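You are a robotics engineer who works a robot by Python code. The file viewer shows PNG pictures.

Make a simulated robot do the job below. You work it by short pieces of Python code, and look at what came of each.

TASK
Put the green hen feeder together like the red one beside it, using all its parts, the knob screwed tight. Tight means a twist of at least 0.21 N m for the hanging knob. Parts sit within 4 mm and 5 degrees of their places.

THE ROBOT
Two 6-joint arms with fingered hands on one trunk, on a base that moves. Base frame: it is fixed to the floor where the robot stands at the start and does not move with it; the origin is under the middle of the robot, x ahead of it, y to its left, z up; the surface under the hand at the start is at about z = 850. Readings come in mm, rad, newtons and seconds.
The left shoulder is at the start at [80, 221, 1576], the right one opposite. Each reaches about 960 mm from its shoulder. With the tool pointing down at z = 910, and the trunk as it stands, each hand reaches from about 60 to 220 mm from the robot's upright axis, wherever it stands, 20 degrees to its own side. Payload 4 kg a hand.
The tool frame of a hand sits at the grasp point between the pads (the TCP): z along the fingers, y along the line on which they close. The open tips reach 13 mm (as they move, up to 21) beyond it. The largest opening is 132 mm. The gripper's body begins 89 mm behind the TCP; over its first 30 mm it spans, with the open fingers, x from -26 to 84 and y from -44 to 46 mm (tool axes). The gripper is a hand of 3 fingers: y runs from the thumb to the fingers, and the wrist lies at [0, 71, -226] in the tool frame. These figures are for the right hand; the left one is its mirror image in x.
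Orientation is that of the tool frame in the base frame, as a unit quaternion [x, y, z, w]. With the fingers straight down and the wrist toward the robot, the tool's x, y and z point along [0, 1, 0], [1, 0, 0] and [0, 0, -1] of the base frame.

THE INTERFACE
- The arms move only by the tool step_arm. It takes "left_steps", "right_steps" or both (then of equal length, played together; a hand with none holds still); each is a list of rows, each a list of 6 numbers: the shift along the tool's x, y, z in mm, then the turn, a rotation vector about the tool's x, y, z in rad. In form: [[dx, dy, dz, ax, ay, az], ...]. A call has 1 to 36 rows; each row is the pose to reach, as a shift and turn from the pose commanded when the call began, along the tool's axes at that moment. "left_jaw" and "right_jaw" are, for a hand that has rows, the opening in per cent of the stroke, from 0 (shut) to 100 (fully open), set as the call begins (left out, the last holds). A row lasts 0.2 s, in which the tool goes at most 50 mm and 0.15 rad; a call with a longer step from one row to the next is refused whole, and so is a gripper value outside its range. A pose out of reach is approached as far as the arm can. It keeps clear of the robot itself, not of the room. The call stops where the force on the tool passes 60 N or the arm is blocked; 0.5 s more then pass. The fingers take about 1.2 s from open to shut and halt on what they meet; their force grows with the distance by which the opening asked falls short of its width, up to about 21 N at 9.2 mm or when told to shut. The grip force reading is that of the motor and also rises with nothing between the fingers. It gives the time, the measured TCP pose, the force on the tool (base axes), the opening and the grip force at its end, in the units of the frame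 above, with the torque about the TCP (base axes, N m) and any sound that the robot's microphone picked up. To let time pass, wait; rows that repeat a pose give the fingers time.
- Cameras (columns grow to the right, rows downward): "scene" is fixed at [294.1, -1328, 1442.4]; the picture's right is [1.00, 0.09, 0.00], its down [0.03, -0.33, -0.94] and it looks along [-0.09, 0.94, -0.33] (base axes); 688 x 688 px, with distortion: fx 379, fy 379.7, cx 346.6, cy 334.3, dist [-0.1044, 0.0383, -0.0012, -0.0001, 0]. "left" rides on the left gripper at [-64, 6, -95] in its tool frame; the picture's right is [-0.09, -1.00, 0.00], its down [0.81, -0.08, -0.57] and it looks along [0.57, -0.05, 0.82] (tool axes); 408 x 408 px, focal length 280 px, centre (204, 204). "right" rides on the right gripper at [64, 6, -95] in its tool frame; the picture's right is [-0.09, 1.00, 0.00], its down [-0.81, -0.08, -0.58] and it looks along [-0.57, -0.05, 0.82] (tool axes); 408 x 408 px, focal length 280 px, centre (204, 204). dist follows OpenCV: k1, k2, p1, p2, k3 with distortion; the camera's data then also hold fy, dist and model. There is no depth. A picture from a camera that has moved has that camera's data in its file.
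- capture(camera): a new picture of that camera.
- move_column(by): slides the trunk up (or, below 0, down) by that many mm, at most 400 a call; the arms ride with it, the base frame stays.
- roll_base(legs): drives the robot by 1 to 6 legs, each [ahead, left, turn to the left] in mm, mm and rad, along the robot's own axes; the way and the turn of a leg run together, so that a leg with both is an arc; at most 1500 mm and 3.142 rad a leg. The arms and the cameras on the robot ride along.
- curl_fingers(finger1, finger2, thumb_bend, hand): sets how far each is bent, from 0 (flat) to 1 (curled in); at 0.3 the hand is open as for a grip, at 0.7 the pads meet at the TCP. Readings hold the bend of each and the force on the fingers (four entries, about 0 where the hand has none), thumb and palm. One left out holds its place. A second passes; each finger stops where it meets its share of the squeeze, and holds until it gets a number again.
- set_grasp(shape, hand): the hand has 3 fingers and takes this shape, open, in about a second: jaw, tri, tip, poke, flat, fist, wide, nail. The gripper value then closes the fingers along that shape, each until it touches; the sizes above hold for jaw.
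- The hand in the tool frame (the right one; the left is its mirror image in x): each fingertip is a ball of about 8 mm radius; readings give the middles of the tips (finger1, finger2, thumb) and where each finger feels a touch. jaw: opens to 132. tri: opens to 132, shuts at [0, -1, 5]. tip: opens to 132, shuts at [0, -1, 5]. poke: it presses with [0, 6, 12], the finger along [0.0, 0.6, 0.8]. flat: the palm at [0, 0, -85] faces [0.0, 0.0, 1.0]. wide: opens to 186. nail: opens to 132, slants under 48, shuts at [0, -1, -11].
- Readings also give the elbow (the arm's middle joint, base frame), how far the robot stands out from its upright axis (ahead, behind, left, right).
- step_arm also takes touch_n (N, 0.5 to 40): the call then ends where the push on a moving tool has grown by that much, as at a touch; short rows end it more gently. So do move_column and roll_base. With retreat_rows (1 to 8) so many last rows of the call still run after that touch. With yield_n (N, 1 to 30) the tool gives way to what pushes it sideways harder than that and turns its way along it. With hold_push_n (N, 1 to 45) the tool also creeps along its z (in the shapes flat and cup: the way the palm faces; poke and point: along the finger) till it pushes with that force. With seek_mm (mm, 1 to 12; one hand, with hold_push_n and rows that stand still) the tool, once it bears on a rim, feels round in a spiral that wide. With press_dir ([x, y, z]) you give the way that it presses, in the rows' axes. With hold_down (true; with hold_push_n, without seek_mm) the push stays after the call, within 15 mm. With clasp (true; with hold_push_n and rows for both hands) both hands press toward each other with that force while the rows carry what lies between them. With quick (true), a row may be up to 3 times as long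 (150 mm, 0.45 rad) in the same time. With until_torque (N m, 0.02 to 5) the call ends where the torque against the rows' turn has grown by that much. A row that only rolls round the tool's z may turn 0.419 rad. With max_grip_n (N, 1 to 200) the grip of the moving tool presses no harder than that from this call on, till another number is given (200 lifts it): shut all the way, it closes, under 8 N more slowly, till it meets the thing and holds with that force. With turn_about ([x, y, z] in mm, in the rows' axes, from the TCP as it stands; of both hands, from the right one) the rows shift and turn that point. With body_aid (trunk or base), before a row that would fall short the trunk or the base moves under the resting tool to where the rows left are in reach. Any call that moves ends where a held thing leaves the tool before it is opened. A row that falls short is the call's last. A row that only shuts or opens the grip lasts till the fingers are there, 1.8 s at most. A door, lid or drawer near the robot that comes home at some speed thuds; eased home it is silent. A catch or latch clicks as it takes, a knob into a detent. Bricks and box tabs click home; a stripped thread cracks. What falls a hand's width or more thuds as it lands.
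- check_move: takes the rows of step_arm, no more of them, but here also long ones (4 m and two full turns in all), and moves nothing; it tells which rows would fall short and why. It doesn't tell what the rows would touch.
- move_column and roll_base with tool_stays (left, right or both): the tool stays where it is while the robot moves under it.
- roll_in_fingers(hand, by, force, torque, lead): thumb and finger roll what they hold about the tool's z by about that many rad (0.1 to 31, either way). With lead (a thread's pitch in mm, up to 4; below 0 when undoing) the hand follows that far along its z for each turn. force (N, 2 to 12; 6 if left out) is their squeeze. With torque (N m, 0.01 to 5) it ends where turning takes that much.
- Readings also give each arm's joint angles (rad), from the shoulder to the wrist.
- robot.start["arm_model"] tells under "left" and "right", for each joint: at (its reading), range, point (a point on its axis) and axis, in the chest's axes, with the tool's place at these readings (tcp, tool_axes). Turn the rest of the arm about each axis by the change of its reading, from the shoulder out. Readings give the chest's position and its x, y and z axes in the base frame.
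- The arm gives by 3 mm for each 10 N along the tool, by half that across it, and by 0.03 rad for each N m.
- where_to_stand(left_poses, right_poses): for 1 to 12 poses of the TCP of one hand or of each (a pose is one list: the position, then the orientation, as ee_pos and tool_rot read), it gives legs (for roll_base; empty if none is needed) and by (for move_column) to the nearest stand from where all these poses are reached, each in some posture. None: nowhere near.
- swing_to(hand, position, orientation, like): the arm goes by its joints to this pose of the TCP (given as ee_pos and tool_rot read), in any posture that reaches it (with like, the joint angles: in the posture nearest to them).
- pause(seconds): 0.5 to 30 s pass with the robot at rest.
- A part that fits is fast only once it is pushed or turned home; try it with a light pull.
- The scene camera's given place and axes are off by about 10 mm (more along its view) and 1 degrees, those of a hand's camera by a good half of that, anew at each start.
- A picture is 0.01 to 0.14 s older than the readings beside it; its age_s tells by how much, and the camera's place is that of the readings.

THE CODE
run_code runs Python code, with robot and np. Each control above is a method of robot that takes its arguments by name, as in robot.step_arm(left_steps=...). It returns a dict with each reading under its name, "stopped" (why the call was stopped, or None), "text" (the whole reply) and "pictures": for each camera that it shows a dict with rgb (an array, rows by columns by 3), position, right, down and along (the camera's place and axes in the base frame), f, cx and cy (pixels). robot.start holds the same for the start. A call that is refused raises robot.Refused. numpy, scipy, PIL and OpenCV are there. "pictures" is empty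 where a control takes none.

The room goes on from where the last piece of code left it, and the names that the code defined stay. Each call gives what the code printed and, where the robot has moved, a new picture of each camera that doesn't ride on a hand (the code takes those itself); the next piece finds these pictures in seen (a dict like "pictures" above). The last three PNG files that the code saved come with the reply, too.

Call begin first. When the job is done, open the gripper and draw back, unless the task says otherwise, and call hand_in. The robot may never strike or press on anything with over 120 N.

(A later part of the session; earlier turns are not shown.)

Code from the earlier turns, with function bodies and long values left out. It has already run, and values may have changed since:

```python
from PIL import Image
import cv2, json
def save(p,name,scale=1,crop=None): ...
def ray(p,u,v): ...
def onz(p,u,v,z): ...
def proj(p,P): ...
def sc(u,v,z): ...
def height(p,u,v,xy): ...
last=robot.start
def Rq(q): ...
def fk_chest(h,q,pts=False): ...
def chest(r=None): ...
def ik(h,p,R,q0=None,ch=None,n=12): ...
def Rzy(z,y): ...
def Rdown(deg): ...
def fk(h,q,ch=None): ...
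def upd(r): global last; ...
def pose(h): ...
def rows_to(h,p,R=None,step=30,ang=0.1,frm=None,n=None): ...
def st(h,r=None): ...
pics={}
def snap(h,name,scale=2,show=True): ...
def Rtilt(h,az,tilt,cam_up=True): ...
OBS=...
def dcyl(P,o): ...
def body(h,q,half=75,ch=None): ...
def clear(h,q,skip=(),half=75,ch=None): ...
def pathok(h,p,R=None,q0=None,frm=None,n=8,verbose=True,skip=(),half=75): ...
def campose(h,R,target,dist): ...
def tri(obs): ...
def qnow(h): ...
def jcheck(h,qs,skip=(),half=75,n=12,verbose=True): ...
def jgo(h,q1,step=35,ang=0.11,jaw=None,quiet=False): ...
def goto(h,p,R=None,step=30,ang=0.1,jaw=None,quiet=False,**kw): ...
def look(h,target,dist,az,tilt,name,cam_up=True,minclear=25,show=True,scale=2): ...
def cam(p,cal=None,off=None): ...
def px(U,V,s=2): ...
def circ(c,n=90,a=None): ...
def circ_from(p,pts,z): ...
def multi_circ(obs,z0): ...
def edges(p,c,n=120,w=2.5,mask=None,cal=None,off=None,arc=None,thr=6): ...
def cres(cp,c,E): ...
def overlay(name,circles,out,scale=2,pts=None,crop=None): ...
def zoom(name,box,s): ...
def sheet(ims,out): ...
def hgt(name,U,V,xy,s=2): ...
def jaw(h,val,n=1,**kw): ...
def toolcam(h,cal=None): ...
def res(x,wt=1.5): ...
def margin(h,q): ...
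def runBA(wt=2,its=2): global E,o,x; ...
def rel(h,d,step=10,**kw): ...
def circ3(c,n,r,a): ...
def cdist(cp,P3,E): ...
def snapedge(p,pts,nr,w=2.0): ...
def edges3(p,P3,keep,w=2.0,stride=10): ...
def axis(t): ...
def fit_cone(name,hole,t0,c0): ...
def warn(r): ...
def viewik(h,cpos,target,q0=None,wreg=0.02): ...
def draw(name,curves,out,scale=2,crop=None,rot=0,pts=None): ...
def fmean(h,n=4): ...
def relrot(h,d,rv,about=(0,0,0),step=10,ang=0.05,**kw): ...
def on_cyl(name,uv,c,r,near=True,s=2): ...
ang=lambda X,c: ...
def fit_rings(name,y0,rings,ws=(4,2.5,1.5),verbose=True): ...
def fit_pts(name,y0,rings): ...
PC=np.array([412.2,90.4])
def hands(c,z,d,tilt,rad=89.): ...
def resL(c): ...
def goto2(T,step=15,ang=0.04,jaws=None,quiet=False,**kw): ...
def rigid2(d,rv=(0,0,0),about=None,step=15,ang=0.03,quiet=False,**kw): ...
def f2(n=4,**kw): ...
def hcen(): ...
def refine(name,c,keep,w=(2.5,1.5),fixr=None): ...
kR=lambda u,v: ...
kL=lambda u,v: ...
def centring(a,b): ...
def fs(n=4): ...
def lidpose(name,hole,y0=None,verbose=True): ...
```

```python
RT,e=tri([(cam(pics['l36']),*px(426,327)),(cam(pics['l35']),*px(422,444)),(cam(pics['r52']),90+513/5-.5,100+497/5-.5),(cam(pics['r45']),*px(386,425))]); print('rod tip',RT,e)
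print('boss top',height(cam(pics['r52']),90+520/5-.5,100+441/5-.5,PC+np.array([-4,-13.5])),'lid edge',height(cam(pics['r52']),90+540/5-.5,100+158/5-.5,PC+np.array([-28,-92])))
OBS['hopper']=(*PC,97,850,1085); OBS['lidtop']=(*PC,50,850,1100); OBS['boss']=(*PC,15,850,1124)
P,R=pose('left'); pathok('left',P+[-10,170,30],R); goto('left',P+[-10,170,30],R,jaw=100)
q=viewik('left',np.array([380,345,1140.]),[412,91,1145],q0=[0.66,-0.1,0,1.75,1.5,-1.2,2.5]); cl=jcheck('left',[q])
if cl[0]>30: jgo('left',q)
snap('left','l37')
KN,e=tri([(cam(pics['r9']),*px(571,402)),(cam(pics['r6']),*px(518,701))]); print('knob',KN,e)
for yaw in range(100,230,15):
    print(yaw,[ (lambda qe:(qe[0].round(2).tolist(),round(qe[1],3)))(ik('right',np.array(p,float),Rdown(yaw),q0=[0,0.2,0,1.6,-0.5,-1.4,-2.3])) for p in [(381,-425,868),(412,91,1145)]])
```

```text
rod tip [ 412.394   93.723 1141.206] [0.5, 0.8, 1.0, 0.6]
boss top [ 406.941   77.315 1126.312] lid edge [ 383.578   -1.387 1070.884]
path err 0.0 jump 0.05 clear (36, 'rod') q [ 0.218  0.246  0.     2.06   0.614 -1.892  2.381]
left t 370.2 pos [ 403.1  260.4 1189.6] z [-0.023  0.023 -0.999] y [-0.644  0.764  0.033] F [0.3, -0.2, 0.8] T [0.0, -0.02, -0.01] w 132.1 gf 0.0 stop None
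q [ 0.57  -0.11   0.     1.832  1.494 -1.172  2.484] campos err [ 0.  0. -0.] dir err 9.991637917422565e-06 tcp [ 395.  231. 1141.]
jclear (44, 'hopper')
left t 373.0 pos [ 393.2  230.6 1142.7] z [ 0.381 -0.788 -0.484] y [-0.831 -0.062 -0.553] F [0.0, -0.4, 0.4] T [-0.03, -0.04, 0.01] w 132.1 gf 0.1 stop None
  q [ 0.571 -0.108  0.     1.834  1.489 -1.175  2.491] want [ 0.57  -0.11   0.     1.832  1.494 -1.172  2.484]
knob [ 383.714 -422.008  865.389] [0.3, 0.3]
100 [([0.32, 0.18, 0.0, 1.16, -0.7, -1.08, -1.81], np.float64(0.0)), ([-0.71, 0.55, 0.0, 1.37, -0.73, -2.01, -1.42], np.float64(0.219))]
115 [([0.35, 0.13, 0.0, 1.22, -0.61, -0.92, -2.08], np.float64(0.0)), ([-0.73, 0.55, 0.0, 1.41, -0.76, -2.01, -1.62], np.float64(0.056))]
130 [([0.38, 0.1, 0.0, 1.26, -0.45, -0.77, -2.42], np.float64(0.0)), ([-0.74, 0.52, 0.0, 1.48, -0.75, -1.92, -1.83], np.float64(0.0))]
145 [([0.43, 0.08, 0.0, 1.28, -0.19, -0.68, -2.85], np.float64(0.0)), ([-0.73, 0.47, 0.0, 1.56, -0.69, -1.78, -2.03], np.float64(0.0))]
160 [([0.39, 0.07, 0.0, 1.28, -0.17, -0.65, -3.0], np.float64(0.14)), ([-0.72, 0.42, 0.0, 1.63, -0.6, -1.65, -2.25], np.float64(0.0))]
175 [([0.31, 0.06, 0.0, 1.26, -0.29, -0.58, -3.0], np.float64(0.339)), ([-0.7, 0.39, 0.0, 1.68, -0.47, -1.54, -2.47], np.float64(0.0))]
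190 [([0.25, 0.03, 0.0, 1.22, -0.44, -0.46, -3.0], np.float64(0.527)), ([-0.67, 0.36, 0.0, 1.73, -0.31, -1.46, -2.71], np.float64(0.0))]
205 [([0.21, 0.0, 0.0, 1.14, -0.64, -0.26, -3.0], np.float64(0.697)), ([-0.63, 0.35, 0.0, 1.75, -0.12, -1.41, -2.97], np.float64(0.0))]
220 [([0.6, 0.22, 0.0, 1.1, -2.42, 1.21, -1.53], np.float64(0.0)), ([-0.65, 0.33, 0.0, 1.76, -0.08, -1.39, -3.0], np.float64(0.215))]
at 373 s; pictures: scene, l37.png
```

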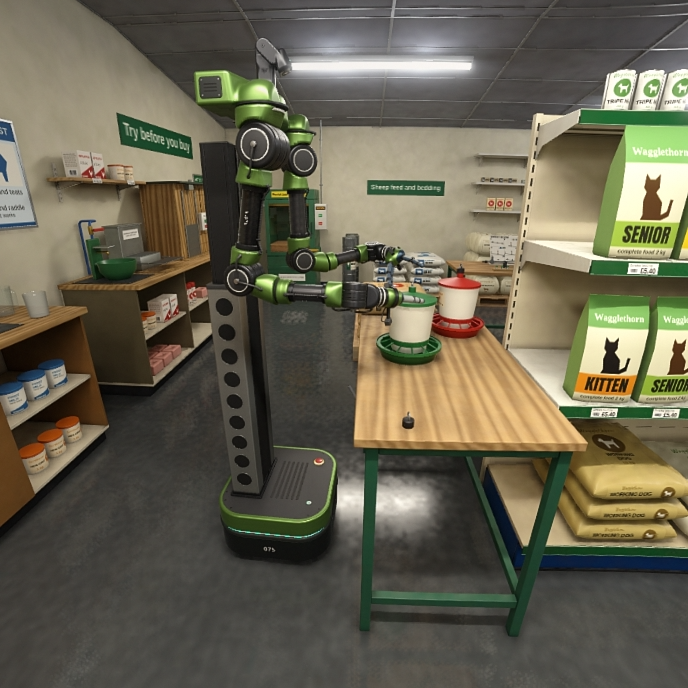

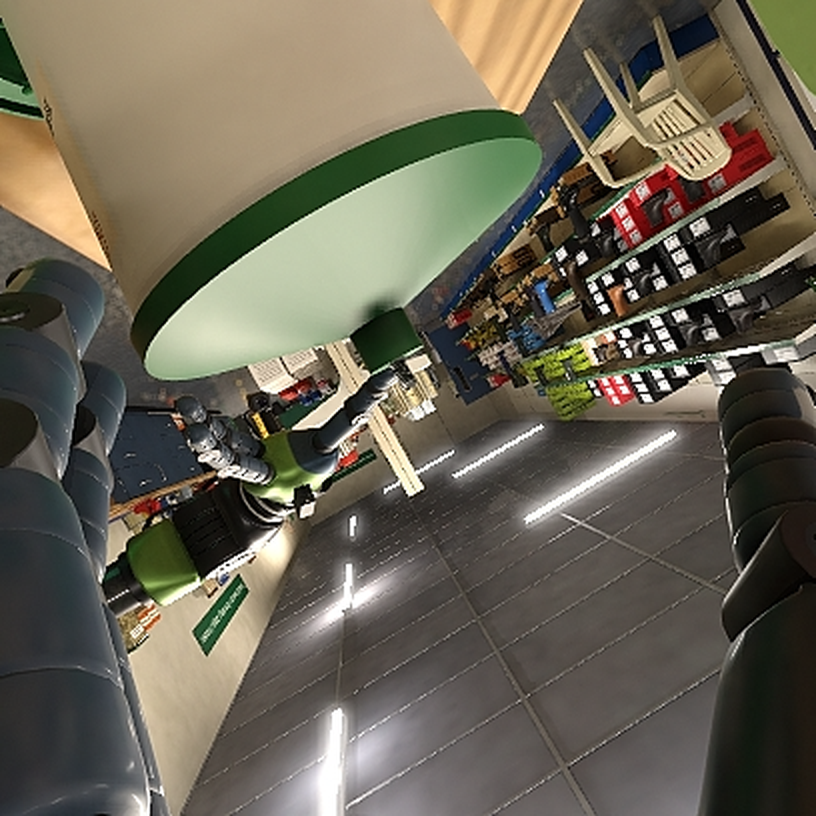

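```python
OBS['knob']=(383.7,-422,18,850,895)
Rk=Rdown(120)
qk,e=ik('right',np.array([383.7,-422,960.]),Rk,q0=[0.35,0.13,0,1.4,-0.6,-1.1,-2.1]); print(qk,e)
qa=np.array([0.55,0.0,0,1.9,1.0,-0.9,2.85]); qb=np.array([0.4,0.1,0,1.85,-0.5,-1.2,-2.2])
cl=jcheck('right',[qa,qb,qk],n=20)
if cl[0]>25:
    jgo('right',qa); jgo('right',qb); 
    upd(robot.set_grasp(shape='tip',hand='right'))
    jgo('right',qk); goto('right',[383.7,-422,940],Rk,jaw=50)
    snap('right','r53')
```

```text
[ 0.347  0.077  0.     1.558 -0.479 -1.116 -2.345] 1.1091783040517786e-09
jclear (71, 'knob')
right t 375.9 pos [ 465.2 -325.5 1159.4] z [ 0.562  0.509 -0.652] y [-0.827  0.322 -0.462] F [0.5, 0.5, 0.3] T [0.0, -0.03, -0.01] w 131.9 gf 0.1 stop None
  q [ 0.553 -0.003  0.     1.904  1.    -0.904  2.854] want [ 0.55  0.    0.    1.9   1.   -0.9   2.85]
right t 388.5 pos [ 426.4 -463.3 1091.4] z [ 0.291 -0.078 -0.953] y [-0.296  0.94  -0.168] F [0.1, 0.0, -0.5] T [-0.03, 0.01, -0.01] w 131.9 gf 0.0 stop None
  q [ 0.396  0.103  0.     1.845 -0.506 -1.196 -2.199] want [ 0.4   0.1   0.    1.85 -0.5  -1.2  -2.2 ]
right t 391.0 pos [ 382.8 -421.8  960.6] z [-0.004  0.007 -1.   ] y [-0.499  0.867  0.008] F [0.9, -0.5, 0.6] T [0.0, 0.01, 0.0] w 131.9 gf 0.0 stop None
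  q [ 0.349  0.075  0.     1.559 -0.473 -1.115 -2.346] want [ 0.347  0.077  0.     1.558 -0.479 -1.116 -2.345]
right t 391.9 pos [ 382.  -420.4  939.7] z [ 0.001 -0.002 -1.   ] y [-0.497  0.868 -0.002] F [0.7, 0.0, -0.7] T [0.0, -0.03, 0.01] w 87.1 gf 0.0 stop None
at 392 s; pictures: scene, r53.png
```

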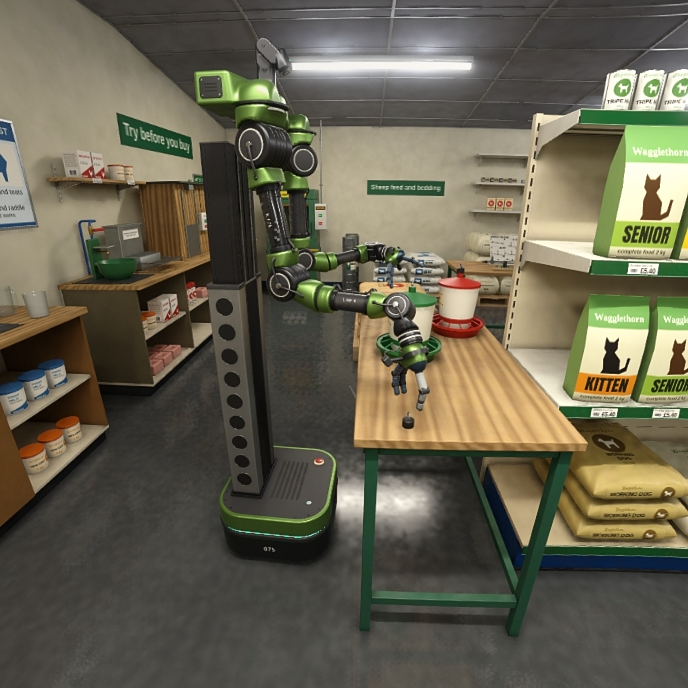

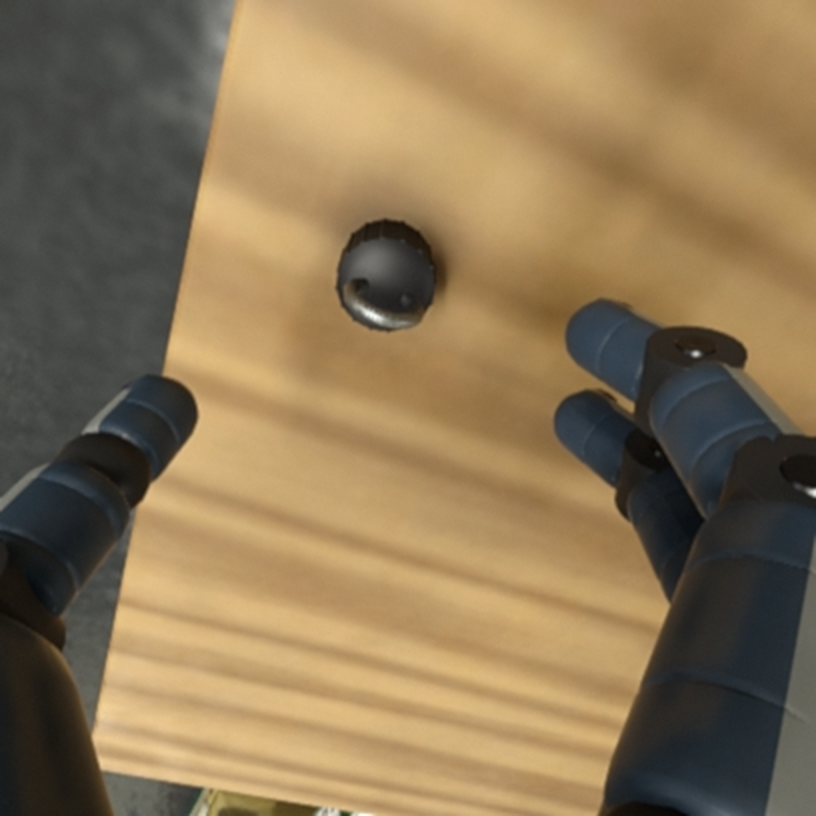

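```python
kc=circ_from(pics['r53'],[(337,283),(436,283),(388,332),(386,238)],872); print(kc, circ_from(pics['r53'],[(342,258),(432,256),(387,219)],851))
print(tri([(cam(pics['r53']),*px(386.5,285)),(cam(pics['r9']),*px(573,397)),(cam(pics['r6']),*px(519,706))]))
goto('right',[*kc[:2],880],Rk,step=10,jaw=45)
snap('right','r54',show=False)
ft=np.array(last['right_fingertips']); P,R=pose('right')
overlay('r54',[kc,[*kc[:2],851,kc[3]]],'o1.png',pts=P+ft@R.T,scale=4,crop=(70,110,330,280))
```

```text
[ 381.141 -423.074  872.      15.8  ] [ 381.98  -423.198  851.      15.839]
(array([ 382.926, -422.629,  869.613]), [1.5, 2.2, 0.8])
right t 394.1 pos [ 382.3 -425.4  880.3] z [ 0.002 -0.001 -1.   ] y [-0.497  0.868 -0.002] F [-0.1, -0.3, -0.3] T [-0.03, 0.02, -0.02] w 59.4 gf 0.0 stop None
at 394 s; pictures: scene, o1.png
```

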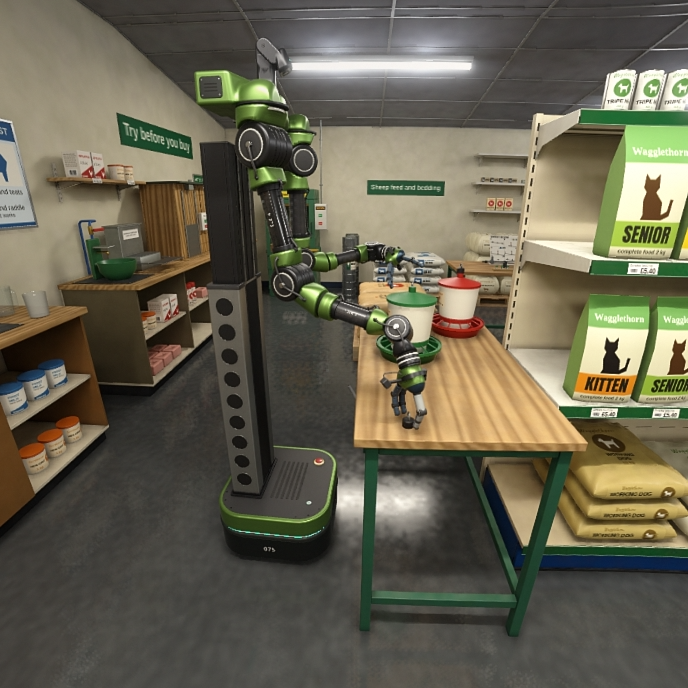

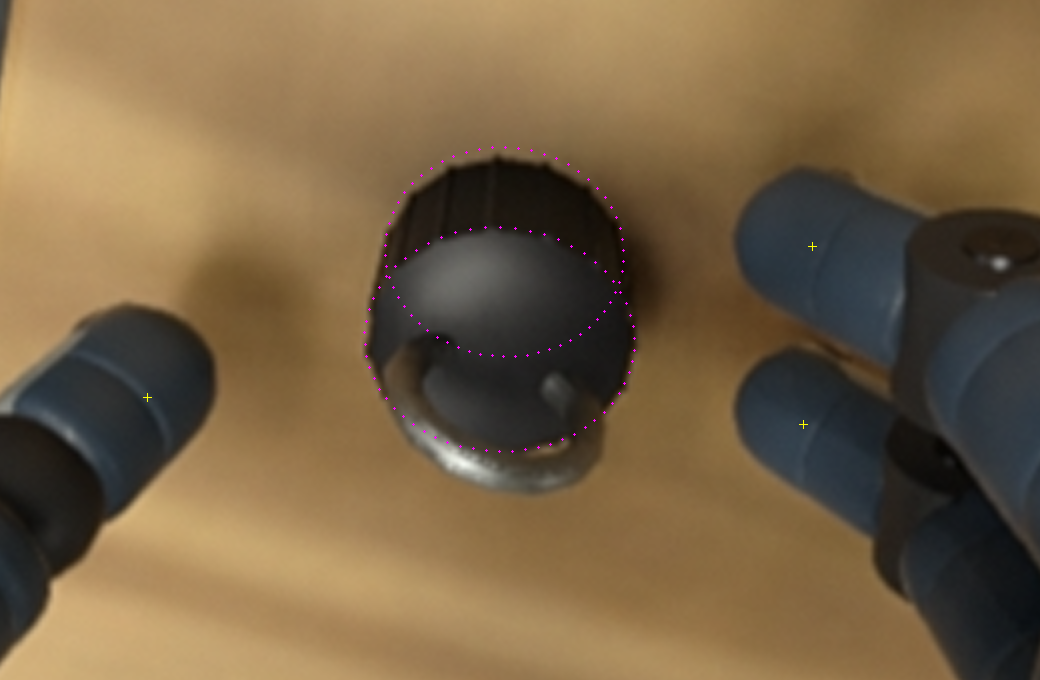

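```python
P,R=pose('right'); rel('right',R@np.array([-0.3,1.3,13]),step=2.5,touch_n=3)
jaw('right',0,n=5,max_grip_n=8); print(last.get('right_touch'),last['right_mean force']); st('right')
snap('right','r55',show=False)
rel('right',[0,0,40],step=8); fmean('right'); print(last.get('right_touch'),last['right_fingertips'])
snap('right','r56',show=False)
sheet([zoom('r55',(120,130,280,270),5),zoom('r56',(120,130,280,270),5)],'z1.png')
```

```text
right t 395.9 pos [ 381.  -424.7  868.9] z [ 0.002 -0.001 -1.   ] y [-0.497  0.868 -0.002] F [-0.8, 0.9, -0.2] T [0.02, -0.02, -0.02] w 59.4 gf 0.1 stop None
right w 22.1 gf 5.2 tips [[12.6, 14.9, 5.4], [-11.2, 21.1, 5.5], [-0.1, -20.7, 4.7]] ff [2.3, 3.1, 0.0, 0.0, 5.7, 0.1] bend [0.66, 0.62, 0.62]
[[7.0, 9.9, 5.5], [-11.1, 14.2, 5.1], [-0.9, -15.1, 3.4]] [-0.02, -0.07, 0.27]
right t 398.5 pos [ 380.9 -424.6  869. ] z [ 0.002 -0.001 -1.   ] y [-0.497  0.868 -0.002] F [-0.1, -0.4, -0.8] T [0.03, 0.01, -0.02] w 22.1 gf 5.2 stop None
right t 400.1 pos [ 383.6 -422.3  908. ] z [ 0.002 -0.001 -1.   ] y [-0.497  0.868 -0.002] F [0.0, 0.7, -0.5] T [-0.01, 0.0, -0.03] w 22.6 gf 5.8 stop None
right Fmean [-0.23, -0.15, -0.24] T [-0.04, -0.01, 0.01] w 22.4 ff [2.2, 3.0, 0.0, 0.0, 5.5, 0.0]
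[[6.9, 10.4, 4.3], [-11.0, 14.4, 5.3], [-1.2, -15.3, 2.8]] [[12.6, 14.9, 5.4], [-11.7, 19.6, 5.6], [-0.1, -20.7, 4.7]]
at 401 s; pictures: scene, z1.png
```

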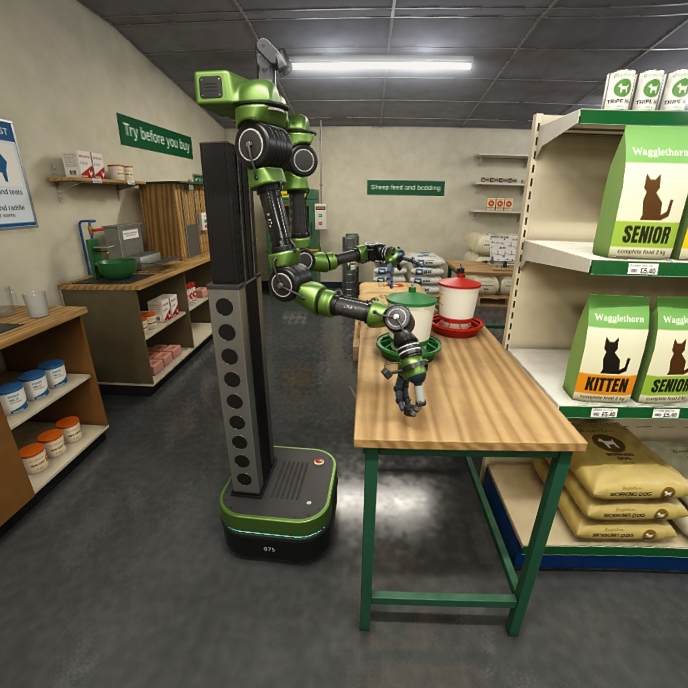

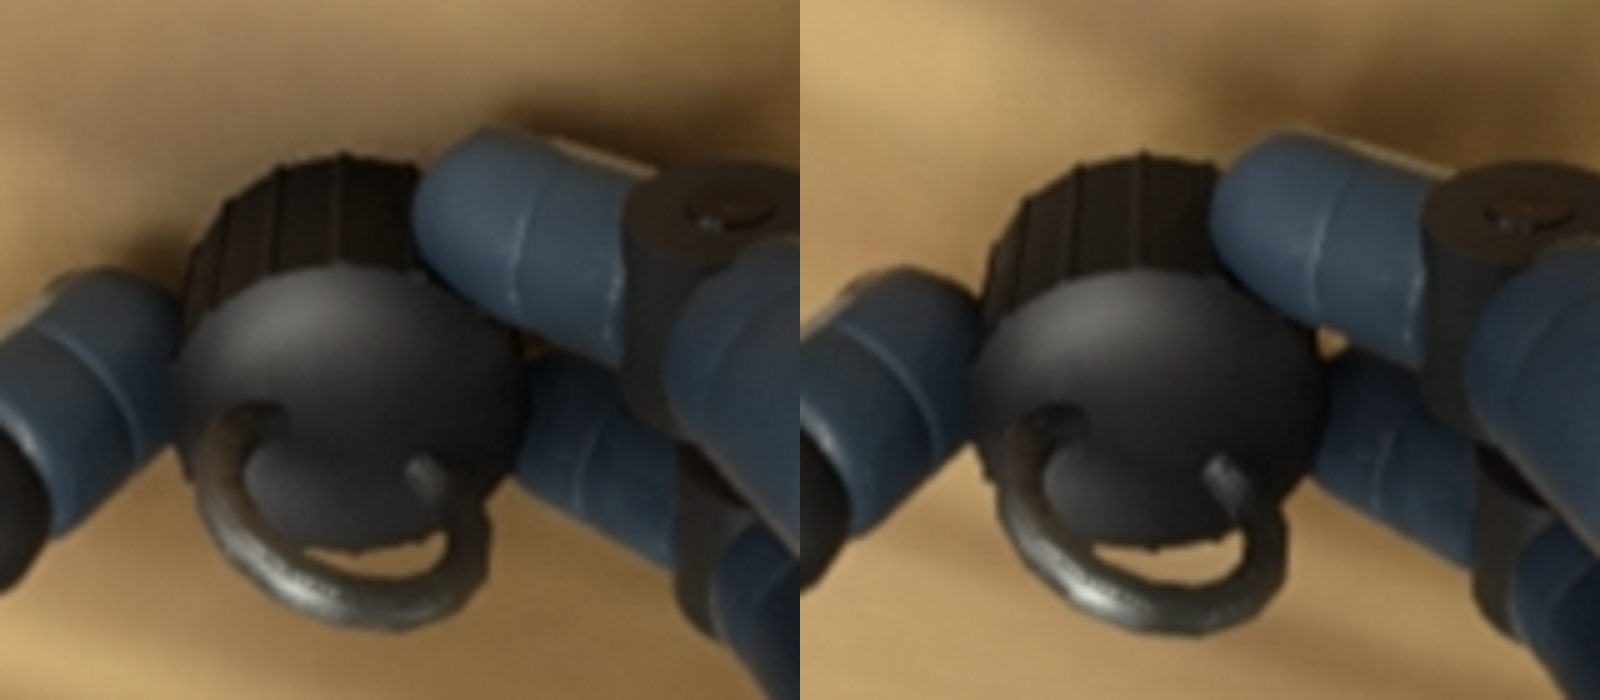

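```python
def circum(ft):
    P=np.array(ft)[:,:2]; A=np.c_[2*P,np.ones(3)]; s=np.linalg.solve(A,(P**2).sum(1)); return s[:2].round(2),round(np.sqrt(s[2]+s[0]**2+s[1]**2),2)
tc=toolcam('right'); print(circum(last['right_fingertips']),[onz(tc,189.5,211.1,z) for z in [-2,-3.5,-5]])
rel('right',[0,0,-34],step=6)
r=rel('right',[0,0,-9],step=0.8,touch_n=1.8); fmean('right')
jaw('right',35,n=3)
P,R=pose('right'); rel('right',R@np.array([-2.6,-0.5,0.5]),step=2)
jaw('right',0,n=5,max_grip_n=9); print(last.get('right_touch'),last['right_mean force'],circum(last['right_fingertips'])); st('right')
snap('right','r55',show=False)
rel('right',[0,0,40],step=8); fmean('right'); print(last.get('right_touch'),last['right_fingertips'],circum(last['right_fingertips']))
snap('right','r56',show=False)
sheet([zoom('r55',(120,130,280,270),5),zoom('r56',(120,130,280,270),5)],'z1.png')
```

```text
(array([-2.82,  0.34]), np.float64(21.21)) [array([-2.029,  0.914, -2.   ]), array([-0.904,  1.098, -3.5  ]), array([ 0.221,  1.283, -5.   ])]
right t 402.8 pos [ 382.4 -422.8  873.9] z [ 0.001 -0.002 -1.   ] y [-0.497  0.868 -0.002] F [-0.3, 0.0, 0.6] T [0.02, 0.03, 0.02] w 22.3 gf 4.9 stop None
  >> stopped in row 11 (right hand): the force on the tool changed by as much as was asked; the commanded pose now lies on the row's line, as far along as the tool got
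right t 405.4 pos [ 382.4 -423.1  867.8] z [ 0.002 -0.001 -1.   ] y [-0.497  0.868 -0.002] F [-0.4, -0.1, 1.0] T [-0.03, 0.0, 0.0] w 22.7 gf 5.0 stop stopped in row 11 (right hand): the force on the tool changed by as much as was asked; the commanded pose now lies on the row's line, as far along as the tool got
right Fmean [0.17, 0.45, 0.4] T [0.01, -0.01, -0.01] w 22.7 ff [1.7, 4.0, 0.0, 0.1, 5.7, 0.1]
right w 45.5 gf 0.0 tips [[11.7, 31.1, 5.5], [-12.3, 31.1, 6.1], [0.0, -32.4, 3.6]] ff [0.0, 0.1, 0.1, 0.0, 0.0, 0.0] bend [0.56, 0.56, 0.56]
right t 408.8 pos [ 384.3 -420.9  866.2] z [ 0.002 -0.001 -1.   ] y [-0.497  0.868 -0.002] F [-1.1, -0.2, -0.5] T [-0.02, 0.01, -0.02] w 45.5 gf 0.0 stop None
right w 21.9 gf 6.9 tips [[11.9, 19.0, 4.8], [-12.1, 19.3, 6.4], [0.2, -19.9, 3.7]] ff [3.4, 3.8, 0.1, 0.0, 7.2, 0.1] bend [0.63, 0.63, 0.63]
[[8.2, 15.4, 5.0], [-7.7, 16.0, 5.7], [-1.5, -13.3, 3.7]] [0.01, -0.05, -0.04] (array([-0.32,  1.47]), np.float64(21.37))
right t 410.8 pos [ 384.1 -421.   866.5] z [ 0.002 -0.001 -1.   ] y [-0.497  0.868 -0.002] F [-0.1, -0.6, 0.1] T [0.0, 0.02, 0.01] w 21.9 gf 6.9 stop None
right t 412.2 pos [ 385.4 -423.6  906.9] z [ 0.003 -0.003 -1.   ] y [-0.497  0.868 -0.004] F [-0.1, 0.2, 0.1] T [-0.04, 0.01, -0.04] w 22.1 gf 7.4 stop None
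right Fmean [-0.02, 0.05, -0.08] T [-0.03, 0.01, -0.01] w 22.1 ff [3.5, 3.8, 0.1, 0.0, 7.4, 0.1]
[[7.6, 14.2, 5.0], [-6.8, 15.7, 5.0], [-1.3, -13.7, 3.9]] [[11.9, 19.0, 4.8], [-12.1, 19.3, 6.4], [0.2, -19.9, 3.7]] (array([-0.32,  1.47]), np.float64(21.37))
at 413 s; pictures: scene, z1.png
```

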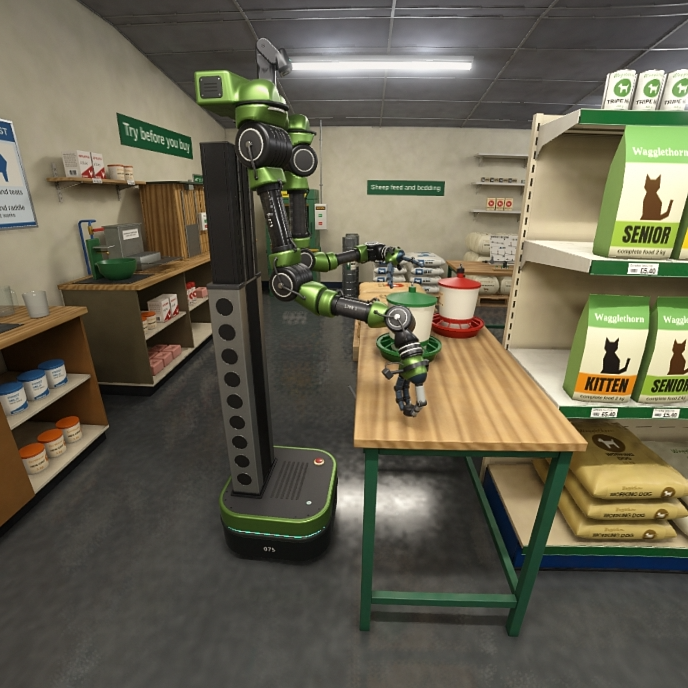

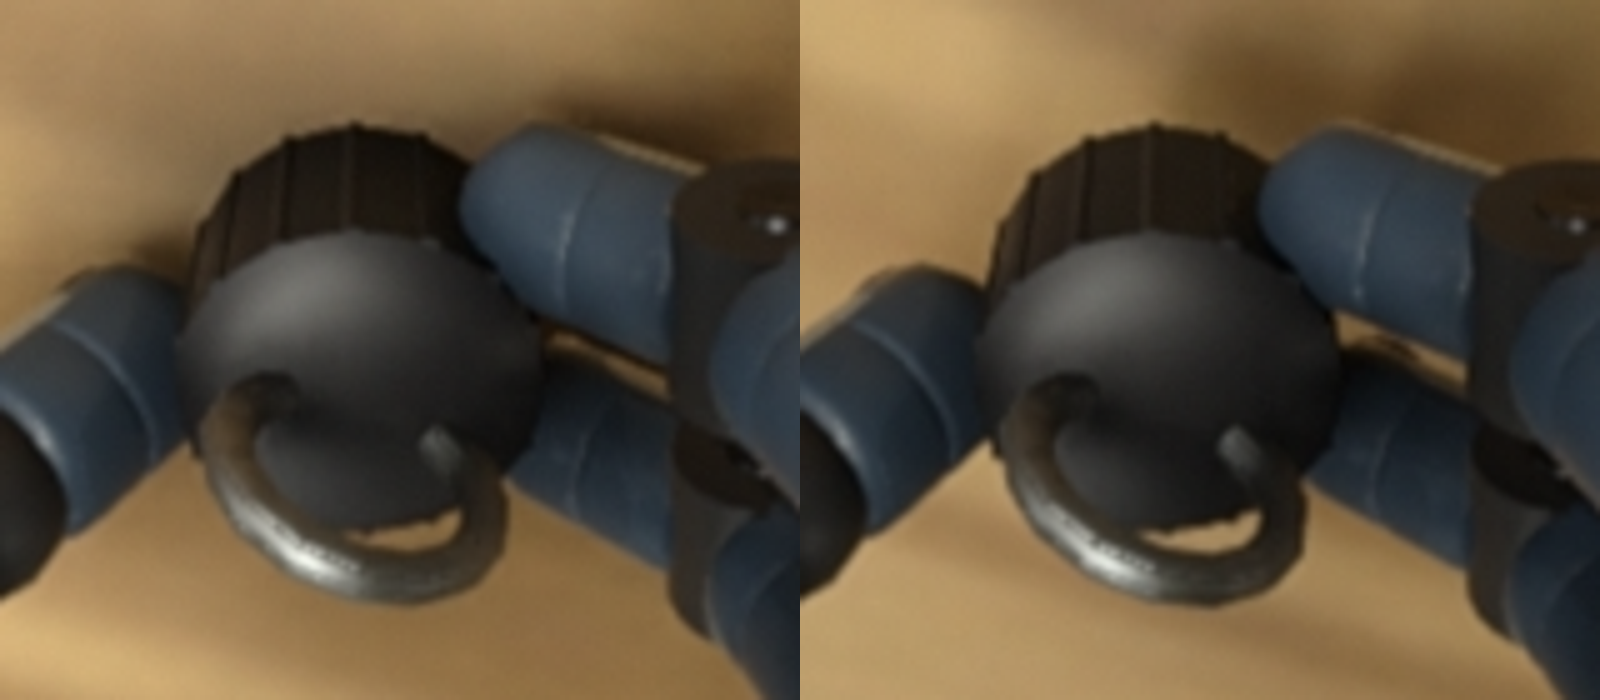

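```python
del OBS['knob']
for p_,yaw in [([400,-330,1100],130),([410,-120,1190],160),([412.4,92,1190],190)]:
    w,q,cl=pathok('right',p_,Rdown(yaw),half=45); assert w<0.005 and cl[0]>20
    goto('right',p_,Rdown(yaw),step=25,ang=0.08)
Rn=Rdown(190); ko=np.array([-0.3,1.5,0])
goto('right',np.array([412.4,92.3,1170])-Rn@ko,Rn,step=6)
snap('right','r57',show=False); snap('left','l38',show=False)
P,R=pose('right'); kb=P+R@(ko+[0,0,16])
draw('r57',[circ([*kb,15.6]),circ([kb[0],kb[1],kb[2]+21,15.6]),circ([412.4,92.3,1126,14.2])],'o1.png',scale=6,crop=(110,100,280,260),pts=[[412.4,92.3,1140]])
draw('l38',[circ([*kb,15.6]),circ([kb[0],kb[1],kb[2]+21,15.6]),circ([412.4,92.3,1126,14.2])],'o2.png',scale=8,crop=(150,140,270,260),pts=[[412.4,92.3,1140]],rot=180);
```

```text
path err 0.0 jump 0.1 clear (64, 'table') q [ 0.138  0.097  0.     1.946 -0.447 -1.496 -2.502]
right t 415.5 pos [ 398.7 -327.2 1099.6] z [-0.004 -0.001 -1.   ] y [-0.646  0.763  0.001] F [0.3, -0.2, 0.2] T [0.02, 0.02, -0.03] w 22.0 gf 6.7 stop None
path err 0.0 jump 0.06 clear (122, 'hopper') q [-0.318  0.225  0.     2.074 -0.411 -1.705 -2.658]
right t 418.5 pos [ 411.5 -119.7 1189. ] z [-0.002  0.006 -1.   ] y [-0.938  0.345  0.004] F [0.4, -0.3, -0.5] T [0.03, 0.01, 0.03] w 22.5 gf 6.1 stop None
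path err 0.0 jump 0.06 clear (51, 'rod') q [-0.67   0.417  0.     1.784 -0.309 -1.566 -2.748]
right t 421.1 pos [ 410.9   89.4 1191.5] z [ 0.002 -0.007 -1.   ] y [-0.985 -0.175 -0.001] F [-0.1, -0.2, -0.8] T [-0.02, -0.02, 0.0] w 22.5 gf 6.7 stop None
right t 422.4 pos [ 413.7   92.7 1170.2] z [-0.002  0.001 -1.   ] y [-0.983 -0.183  0.001] F [-1.5, 0.4, -0.1] T [0.03, -0.02, -0.02] w 22.5 gf 5.8 stop None
at 422 s; pictures: scene, o1.png, o2.png
```

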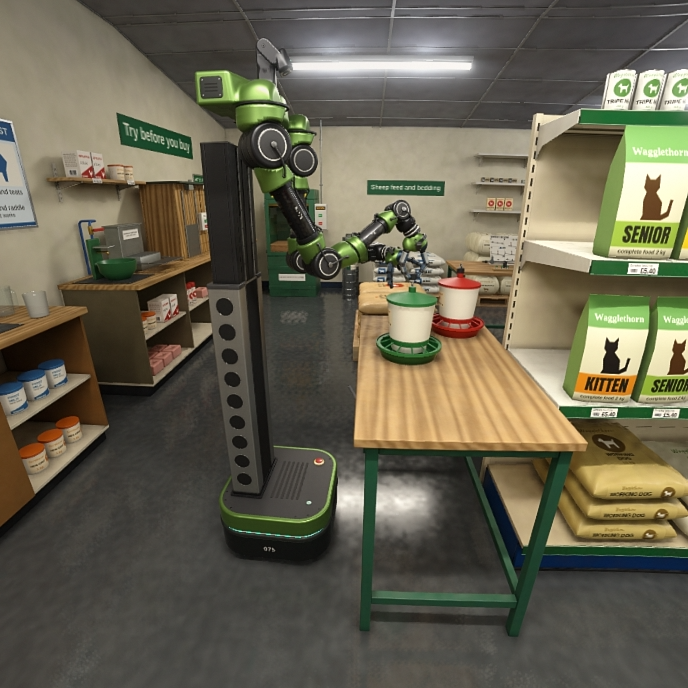

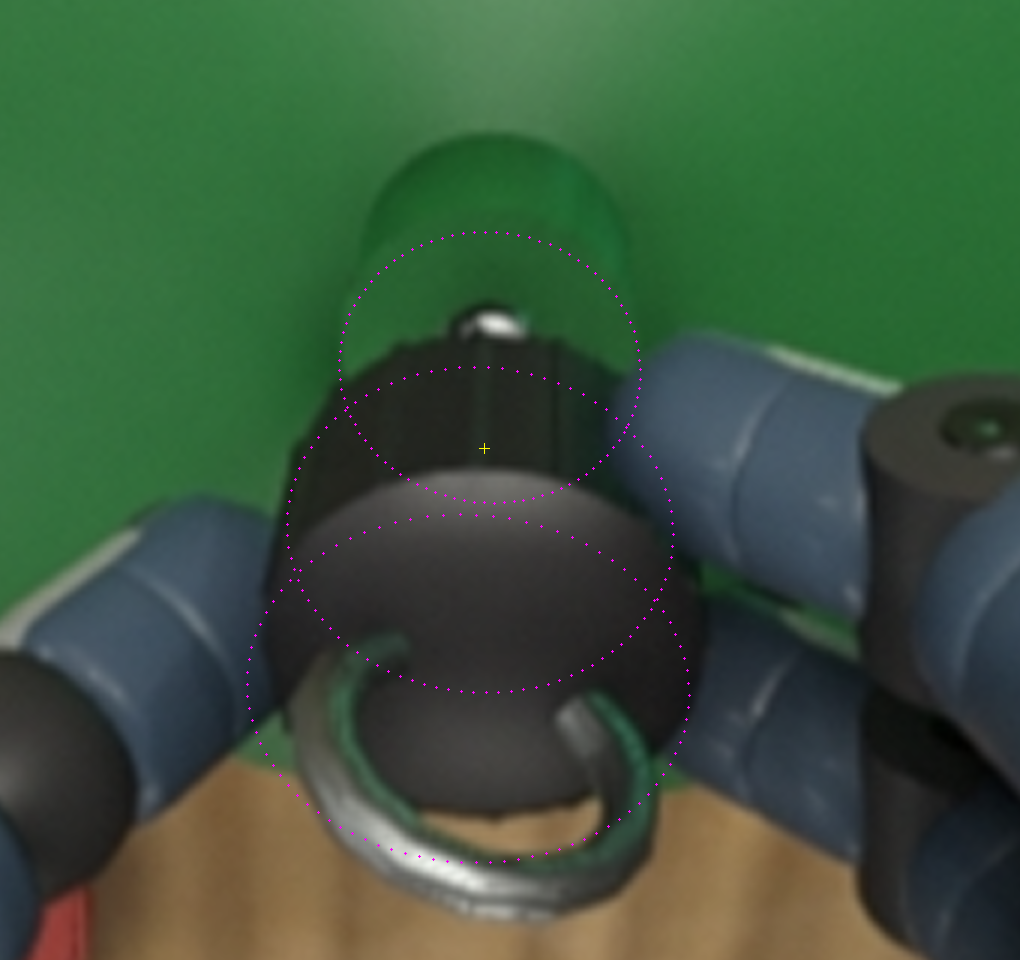

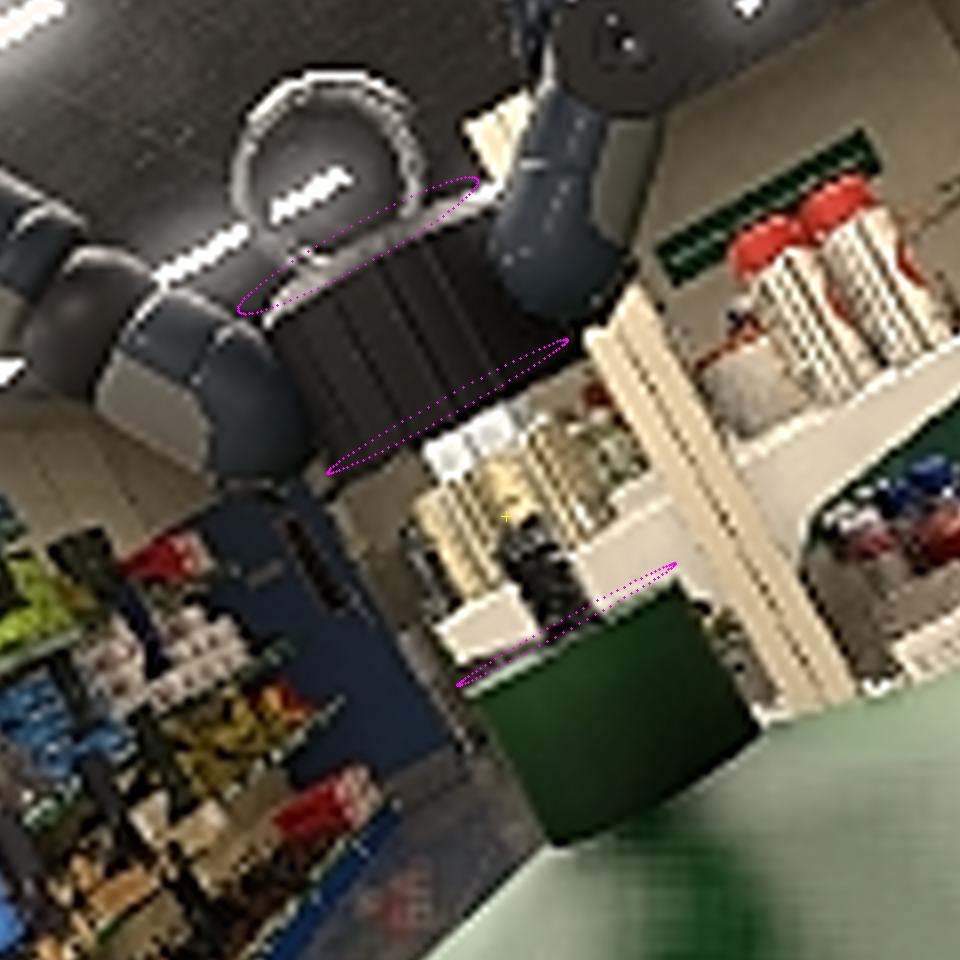

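```python
rel('right',[0.8,0,-8],step=3)
snap('left','l39',show=False)
q=viewik('left',np.array([270,290,1140.]),[412,91,1142]); cl=jcheck('left',[q])
if cl[0]>25: jgo('left',q)
snap('left','l40',show=False)
def upright(name,center,half=30,scale=12):
    """view rectified so that vertical is up, scale px per mm at the centre"""
    p=pics[name]; cp=cam(p); c=np.array(center,float); d=c-cp['position']; e=np.array([d[1],-d[0],0]); e/=np.linalg.norm(e)
    g=np.arange(-half,half,1/scale); U,V=np.meshgrid(g,g); X=c+U[...,None]*e+np.array([0,0,-1.])*V[...,None]
    uv=proj(cp,X.reshape(-1,3)).reshape(*U.shape,2).astype(np.float32)
    im=cv2.remap(np.ascontiguousarray(p['rgb']),uv[...,0],uv[...,1],cv2.INTER_CUBIC); m=half*scale
    for k in range(-half,half+1,5): cv2.line(im,(m+k*scale,0),(m+k*scale,8),(255,255,0),1); cv2.line(im,(0,m+k*scale),(8,m+k*scale),(255,255,0),1)
    for yy in range(0,2*m,12): cv2.line(im,(m,yy),(m,yy+3),(255,0,255),1)
    print(name,'right is',e); return Image.fromarray(im)
sheet([upright('l39',[412.4,92.3,1145],35),upright('l40',[412.4,92.3,1145],35)],'z1.png')
```

```text
right t 423.3 pos [ 414.6   92.2 1161.6] z [-0.002  0.001 -1.   ] y [-0.983 -0.183  0.001] F [0.8, -0.4, 0.2] T [-0.02, -0.01, 0.0] w 22.5 gf 6.3 stop None
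q [ 0.512 -0.33   0.     2.085  1.163 -0.933  2.922] campos err [38. 24. -8.] dir err 0.0251716158741682 tcp [ 354.  210. 1136.]
jclear (43, 'hopper')
left t 425.3 pos [ 354.9  207.6 1135.8] z [ 0.458 -0.722 -0.519] y [-0.888 -0.349 -0.299] F [-0.7, 1.0, 0.5] T [0.0, 0.01, -0.01] w 132.1 gf 0.1 stop None
  q [ 0.508 -0.332  0.     2.086  1.161 -0.927  2.925] want [ 0.512 -0.33   0.     2.085  1.163 -0.933  2.922]
l39 right is [-0.988 -0.154  0.   ]
l40 right is [-0.894 -0.449  0.   ]
at 425 s; pictures: scene, z1.png
```

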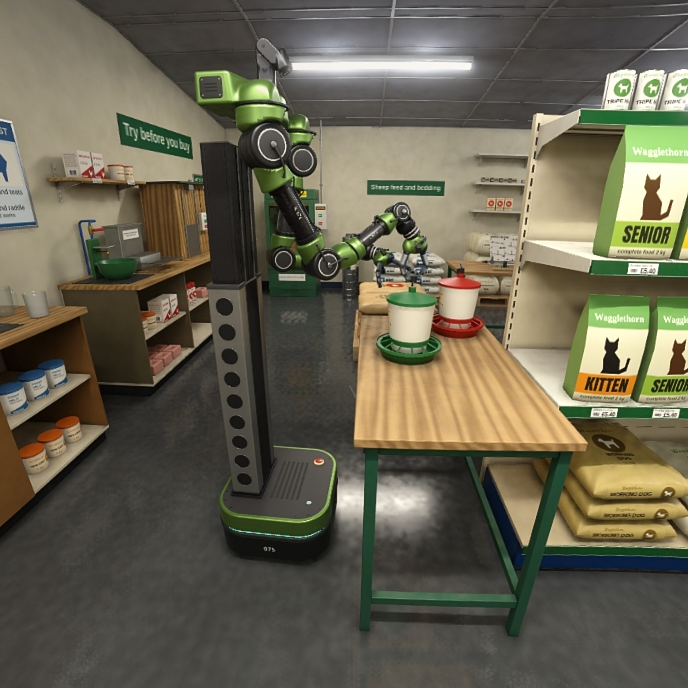

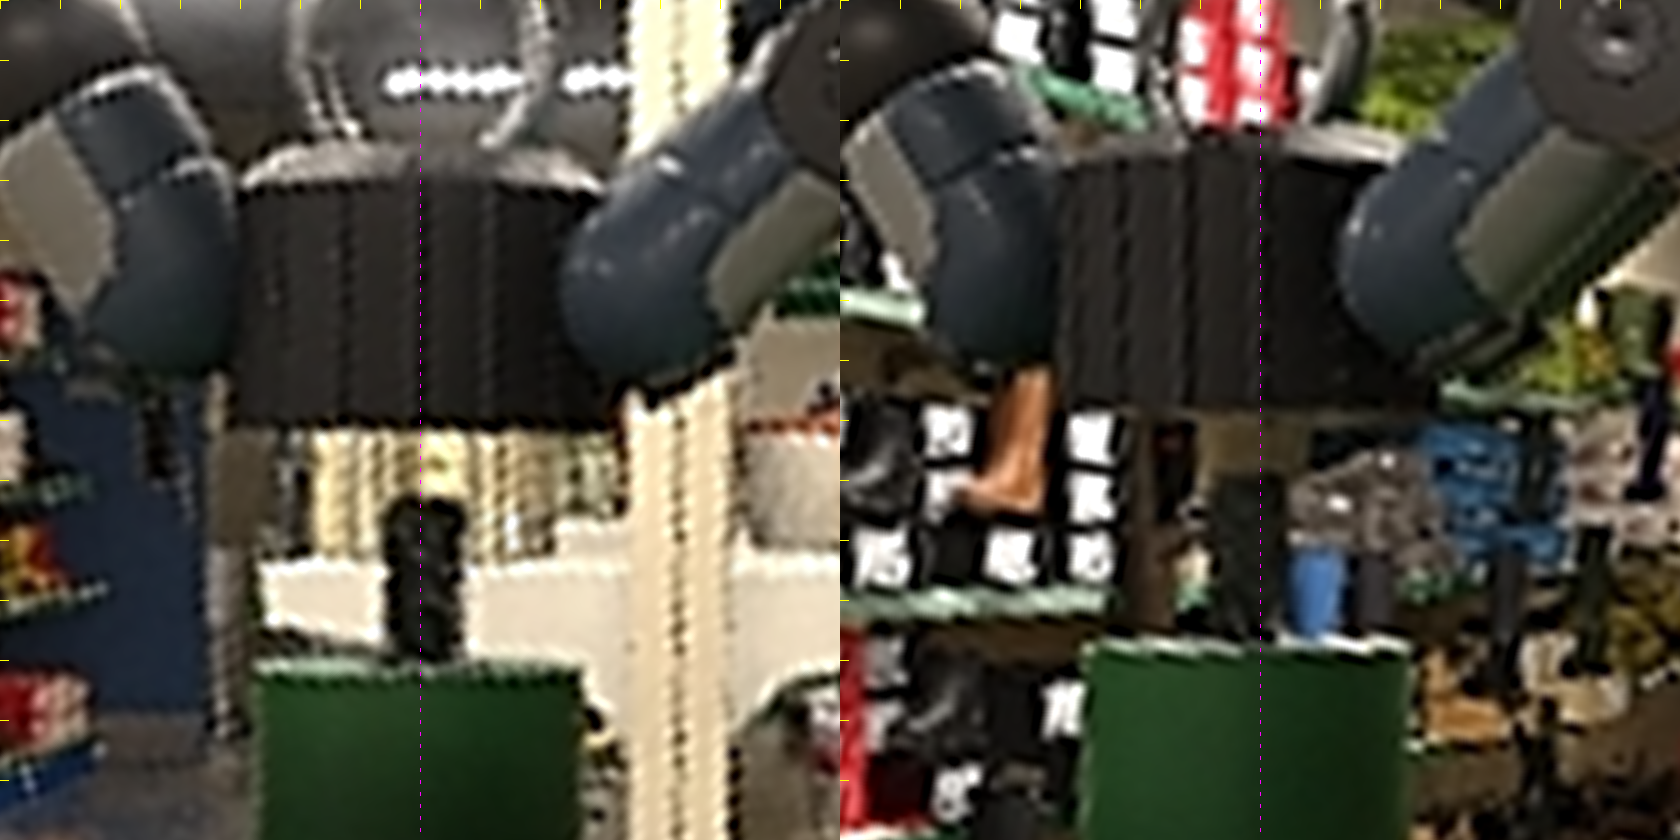

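```python
r=rel('right',[-0.2,0.4,-14],step=0.6,touch_n=2.0); fmean('right')
snap('left','l41',show=False)
sheet([upright('l40',[412.4,92.3,1145],35),upright('l41',[412.4,92.3,1145],35)],'z1.png')
```

```text
right t 430.5 pos [ 412.9   92.6 1147. ] z [-0.002  0.001 -1.   ] y [-0.983 -0.183  0.001] F [-0.2, -1.0, 0.7] T [-0.02, 0.0, 0.02] w 22.5 gf 5.8 stop None
right Fmean [-0.2, -1.21, -0.13] T [0.0, -0.02, 0.04] w 22.5 ff [4.5, 3.4, 0.0, 0.0, 6.9, 0.1]
l40 right is [-0.894 -0.449  0.   ]
l41 right is [-0.892 -0.451  0.   ]
at 431 s; pictures: scene, z1.png
```

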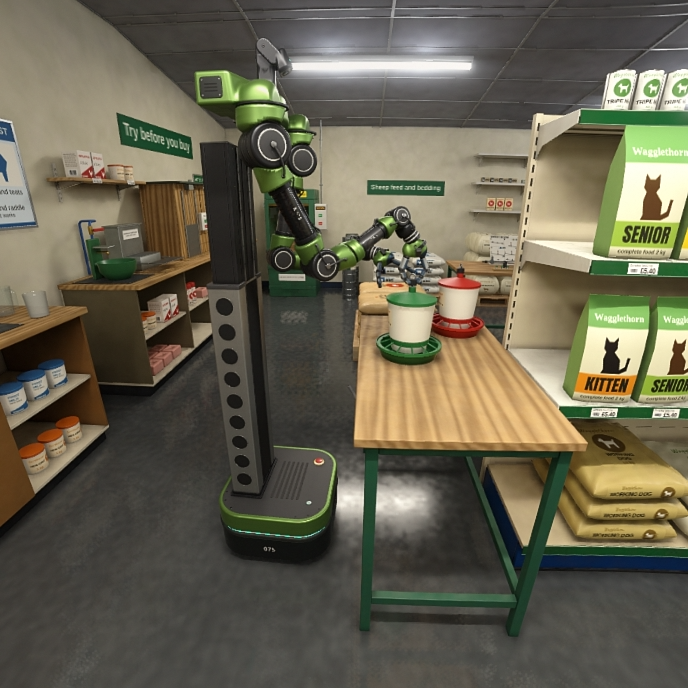

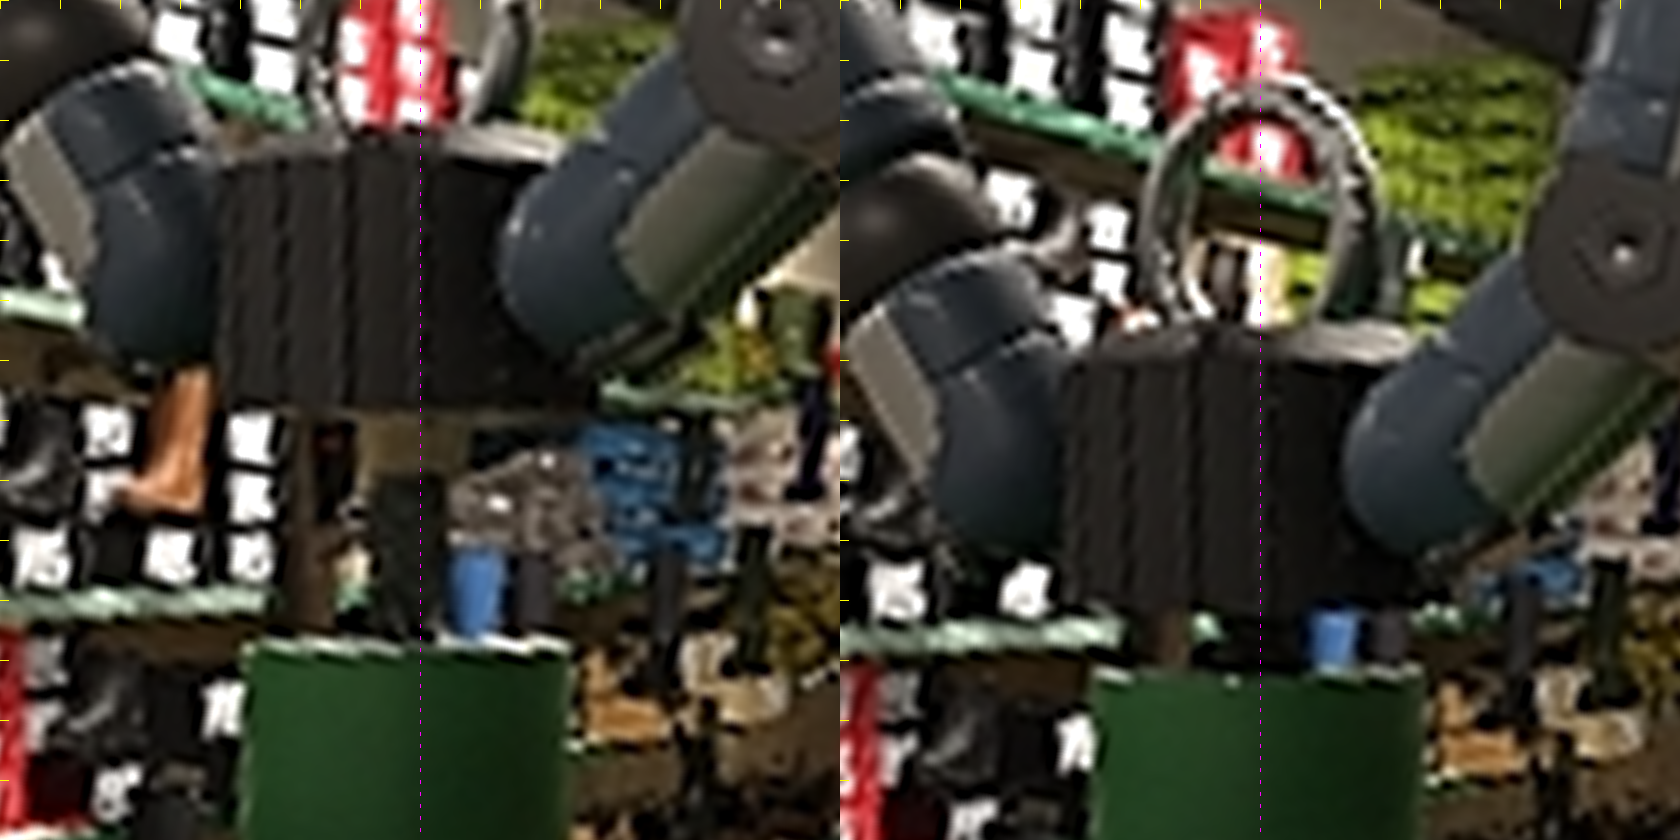

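```python
rel('right',[-0.1,-0.8,0]); fmean('right')
for i in range(8):
    rel('right',[0,0,-0.8],quiet=True); F=fmean('right',3); print('    ',last['right_ee_pos'])
    if F[2]>1.0: break
snap('left','l42',show=False)
sheet([upright('l41',[412.4,92.3,1140],30),upright('l42',[412.4,92.3,1140],30)],'z1.png')
```

```text
right t 431.7 pos [ 413.    92.7 1147. ] z [-0.002  0.001 -1.   ] y [-0.983 -0.183  0.001] F [0.4, -1.1, -1.2] T [0.0, 0.02, 0.0] w 22.5 gf 6.2 stop None
right Fmean [-0.26, -0.68, -0.12] T [0.0, 0.01, 0.0] w 21.9 ff [3.5, 4.0, 0.0, 0.1, 6.3, 0.0]
right Fmean [0.87, -0.42, -0.73] T [0.02, 0.05, 0.01] w 22.0 ff [3.4, 3.8, 0.0, 0.0, 7.2, 0.0]
     [414.4, 92.6, 1146.1]
right Fmean [-0.04, -0.19, 0.99] T [-0.01, 0.03, -0.04] w 21.8 ff [4.0, 4.6, 0.1, 0.0, 7.2, 0.1]
     [414.5, 92.6, 1145.9]
right Fmean [-0.44, 0.31, 3.35] T [0.01, 0.02, -0.02] w 21.8 ff [5.4, 6.1, 0.1, 0.1, 9.7, 0.0]
     [413.2, 92.9, 1146.7]
l41 right is [-0.892 -0.451  0.   ]
l42 right is [-0.892 -0.451  0.   ]
at 436 s; pictures: scene, z1.png
```

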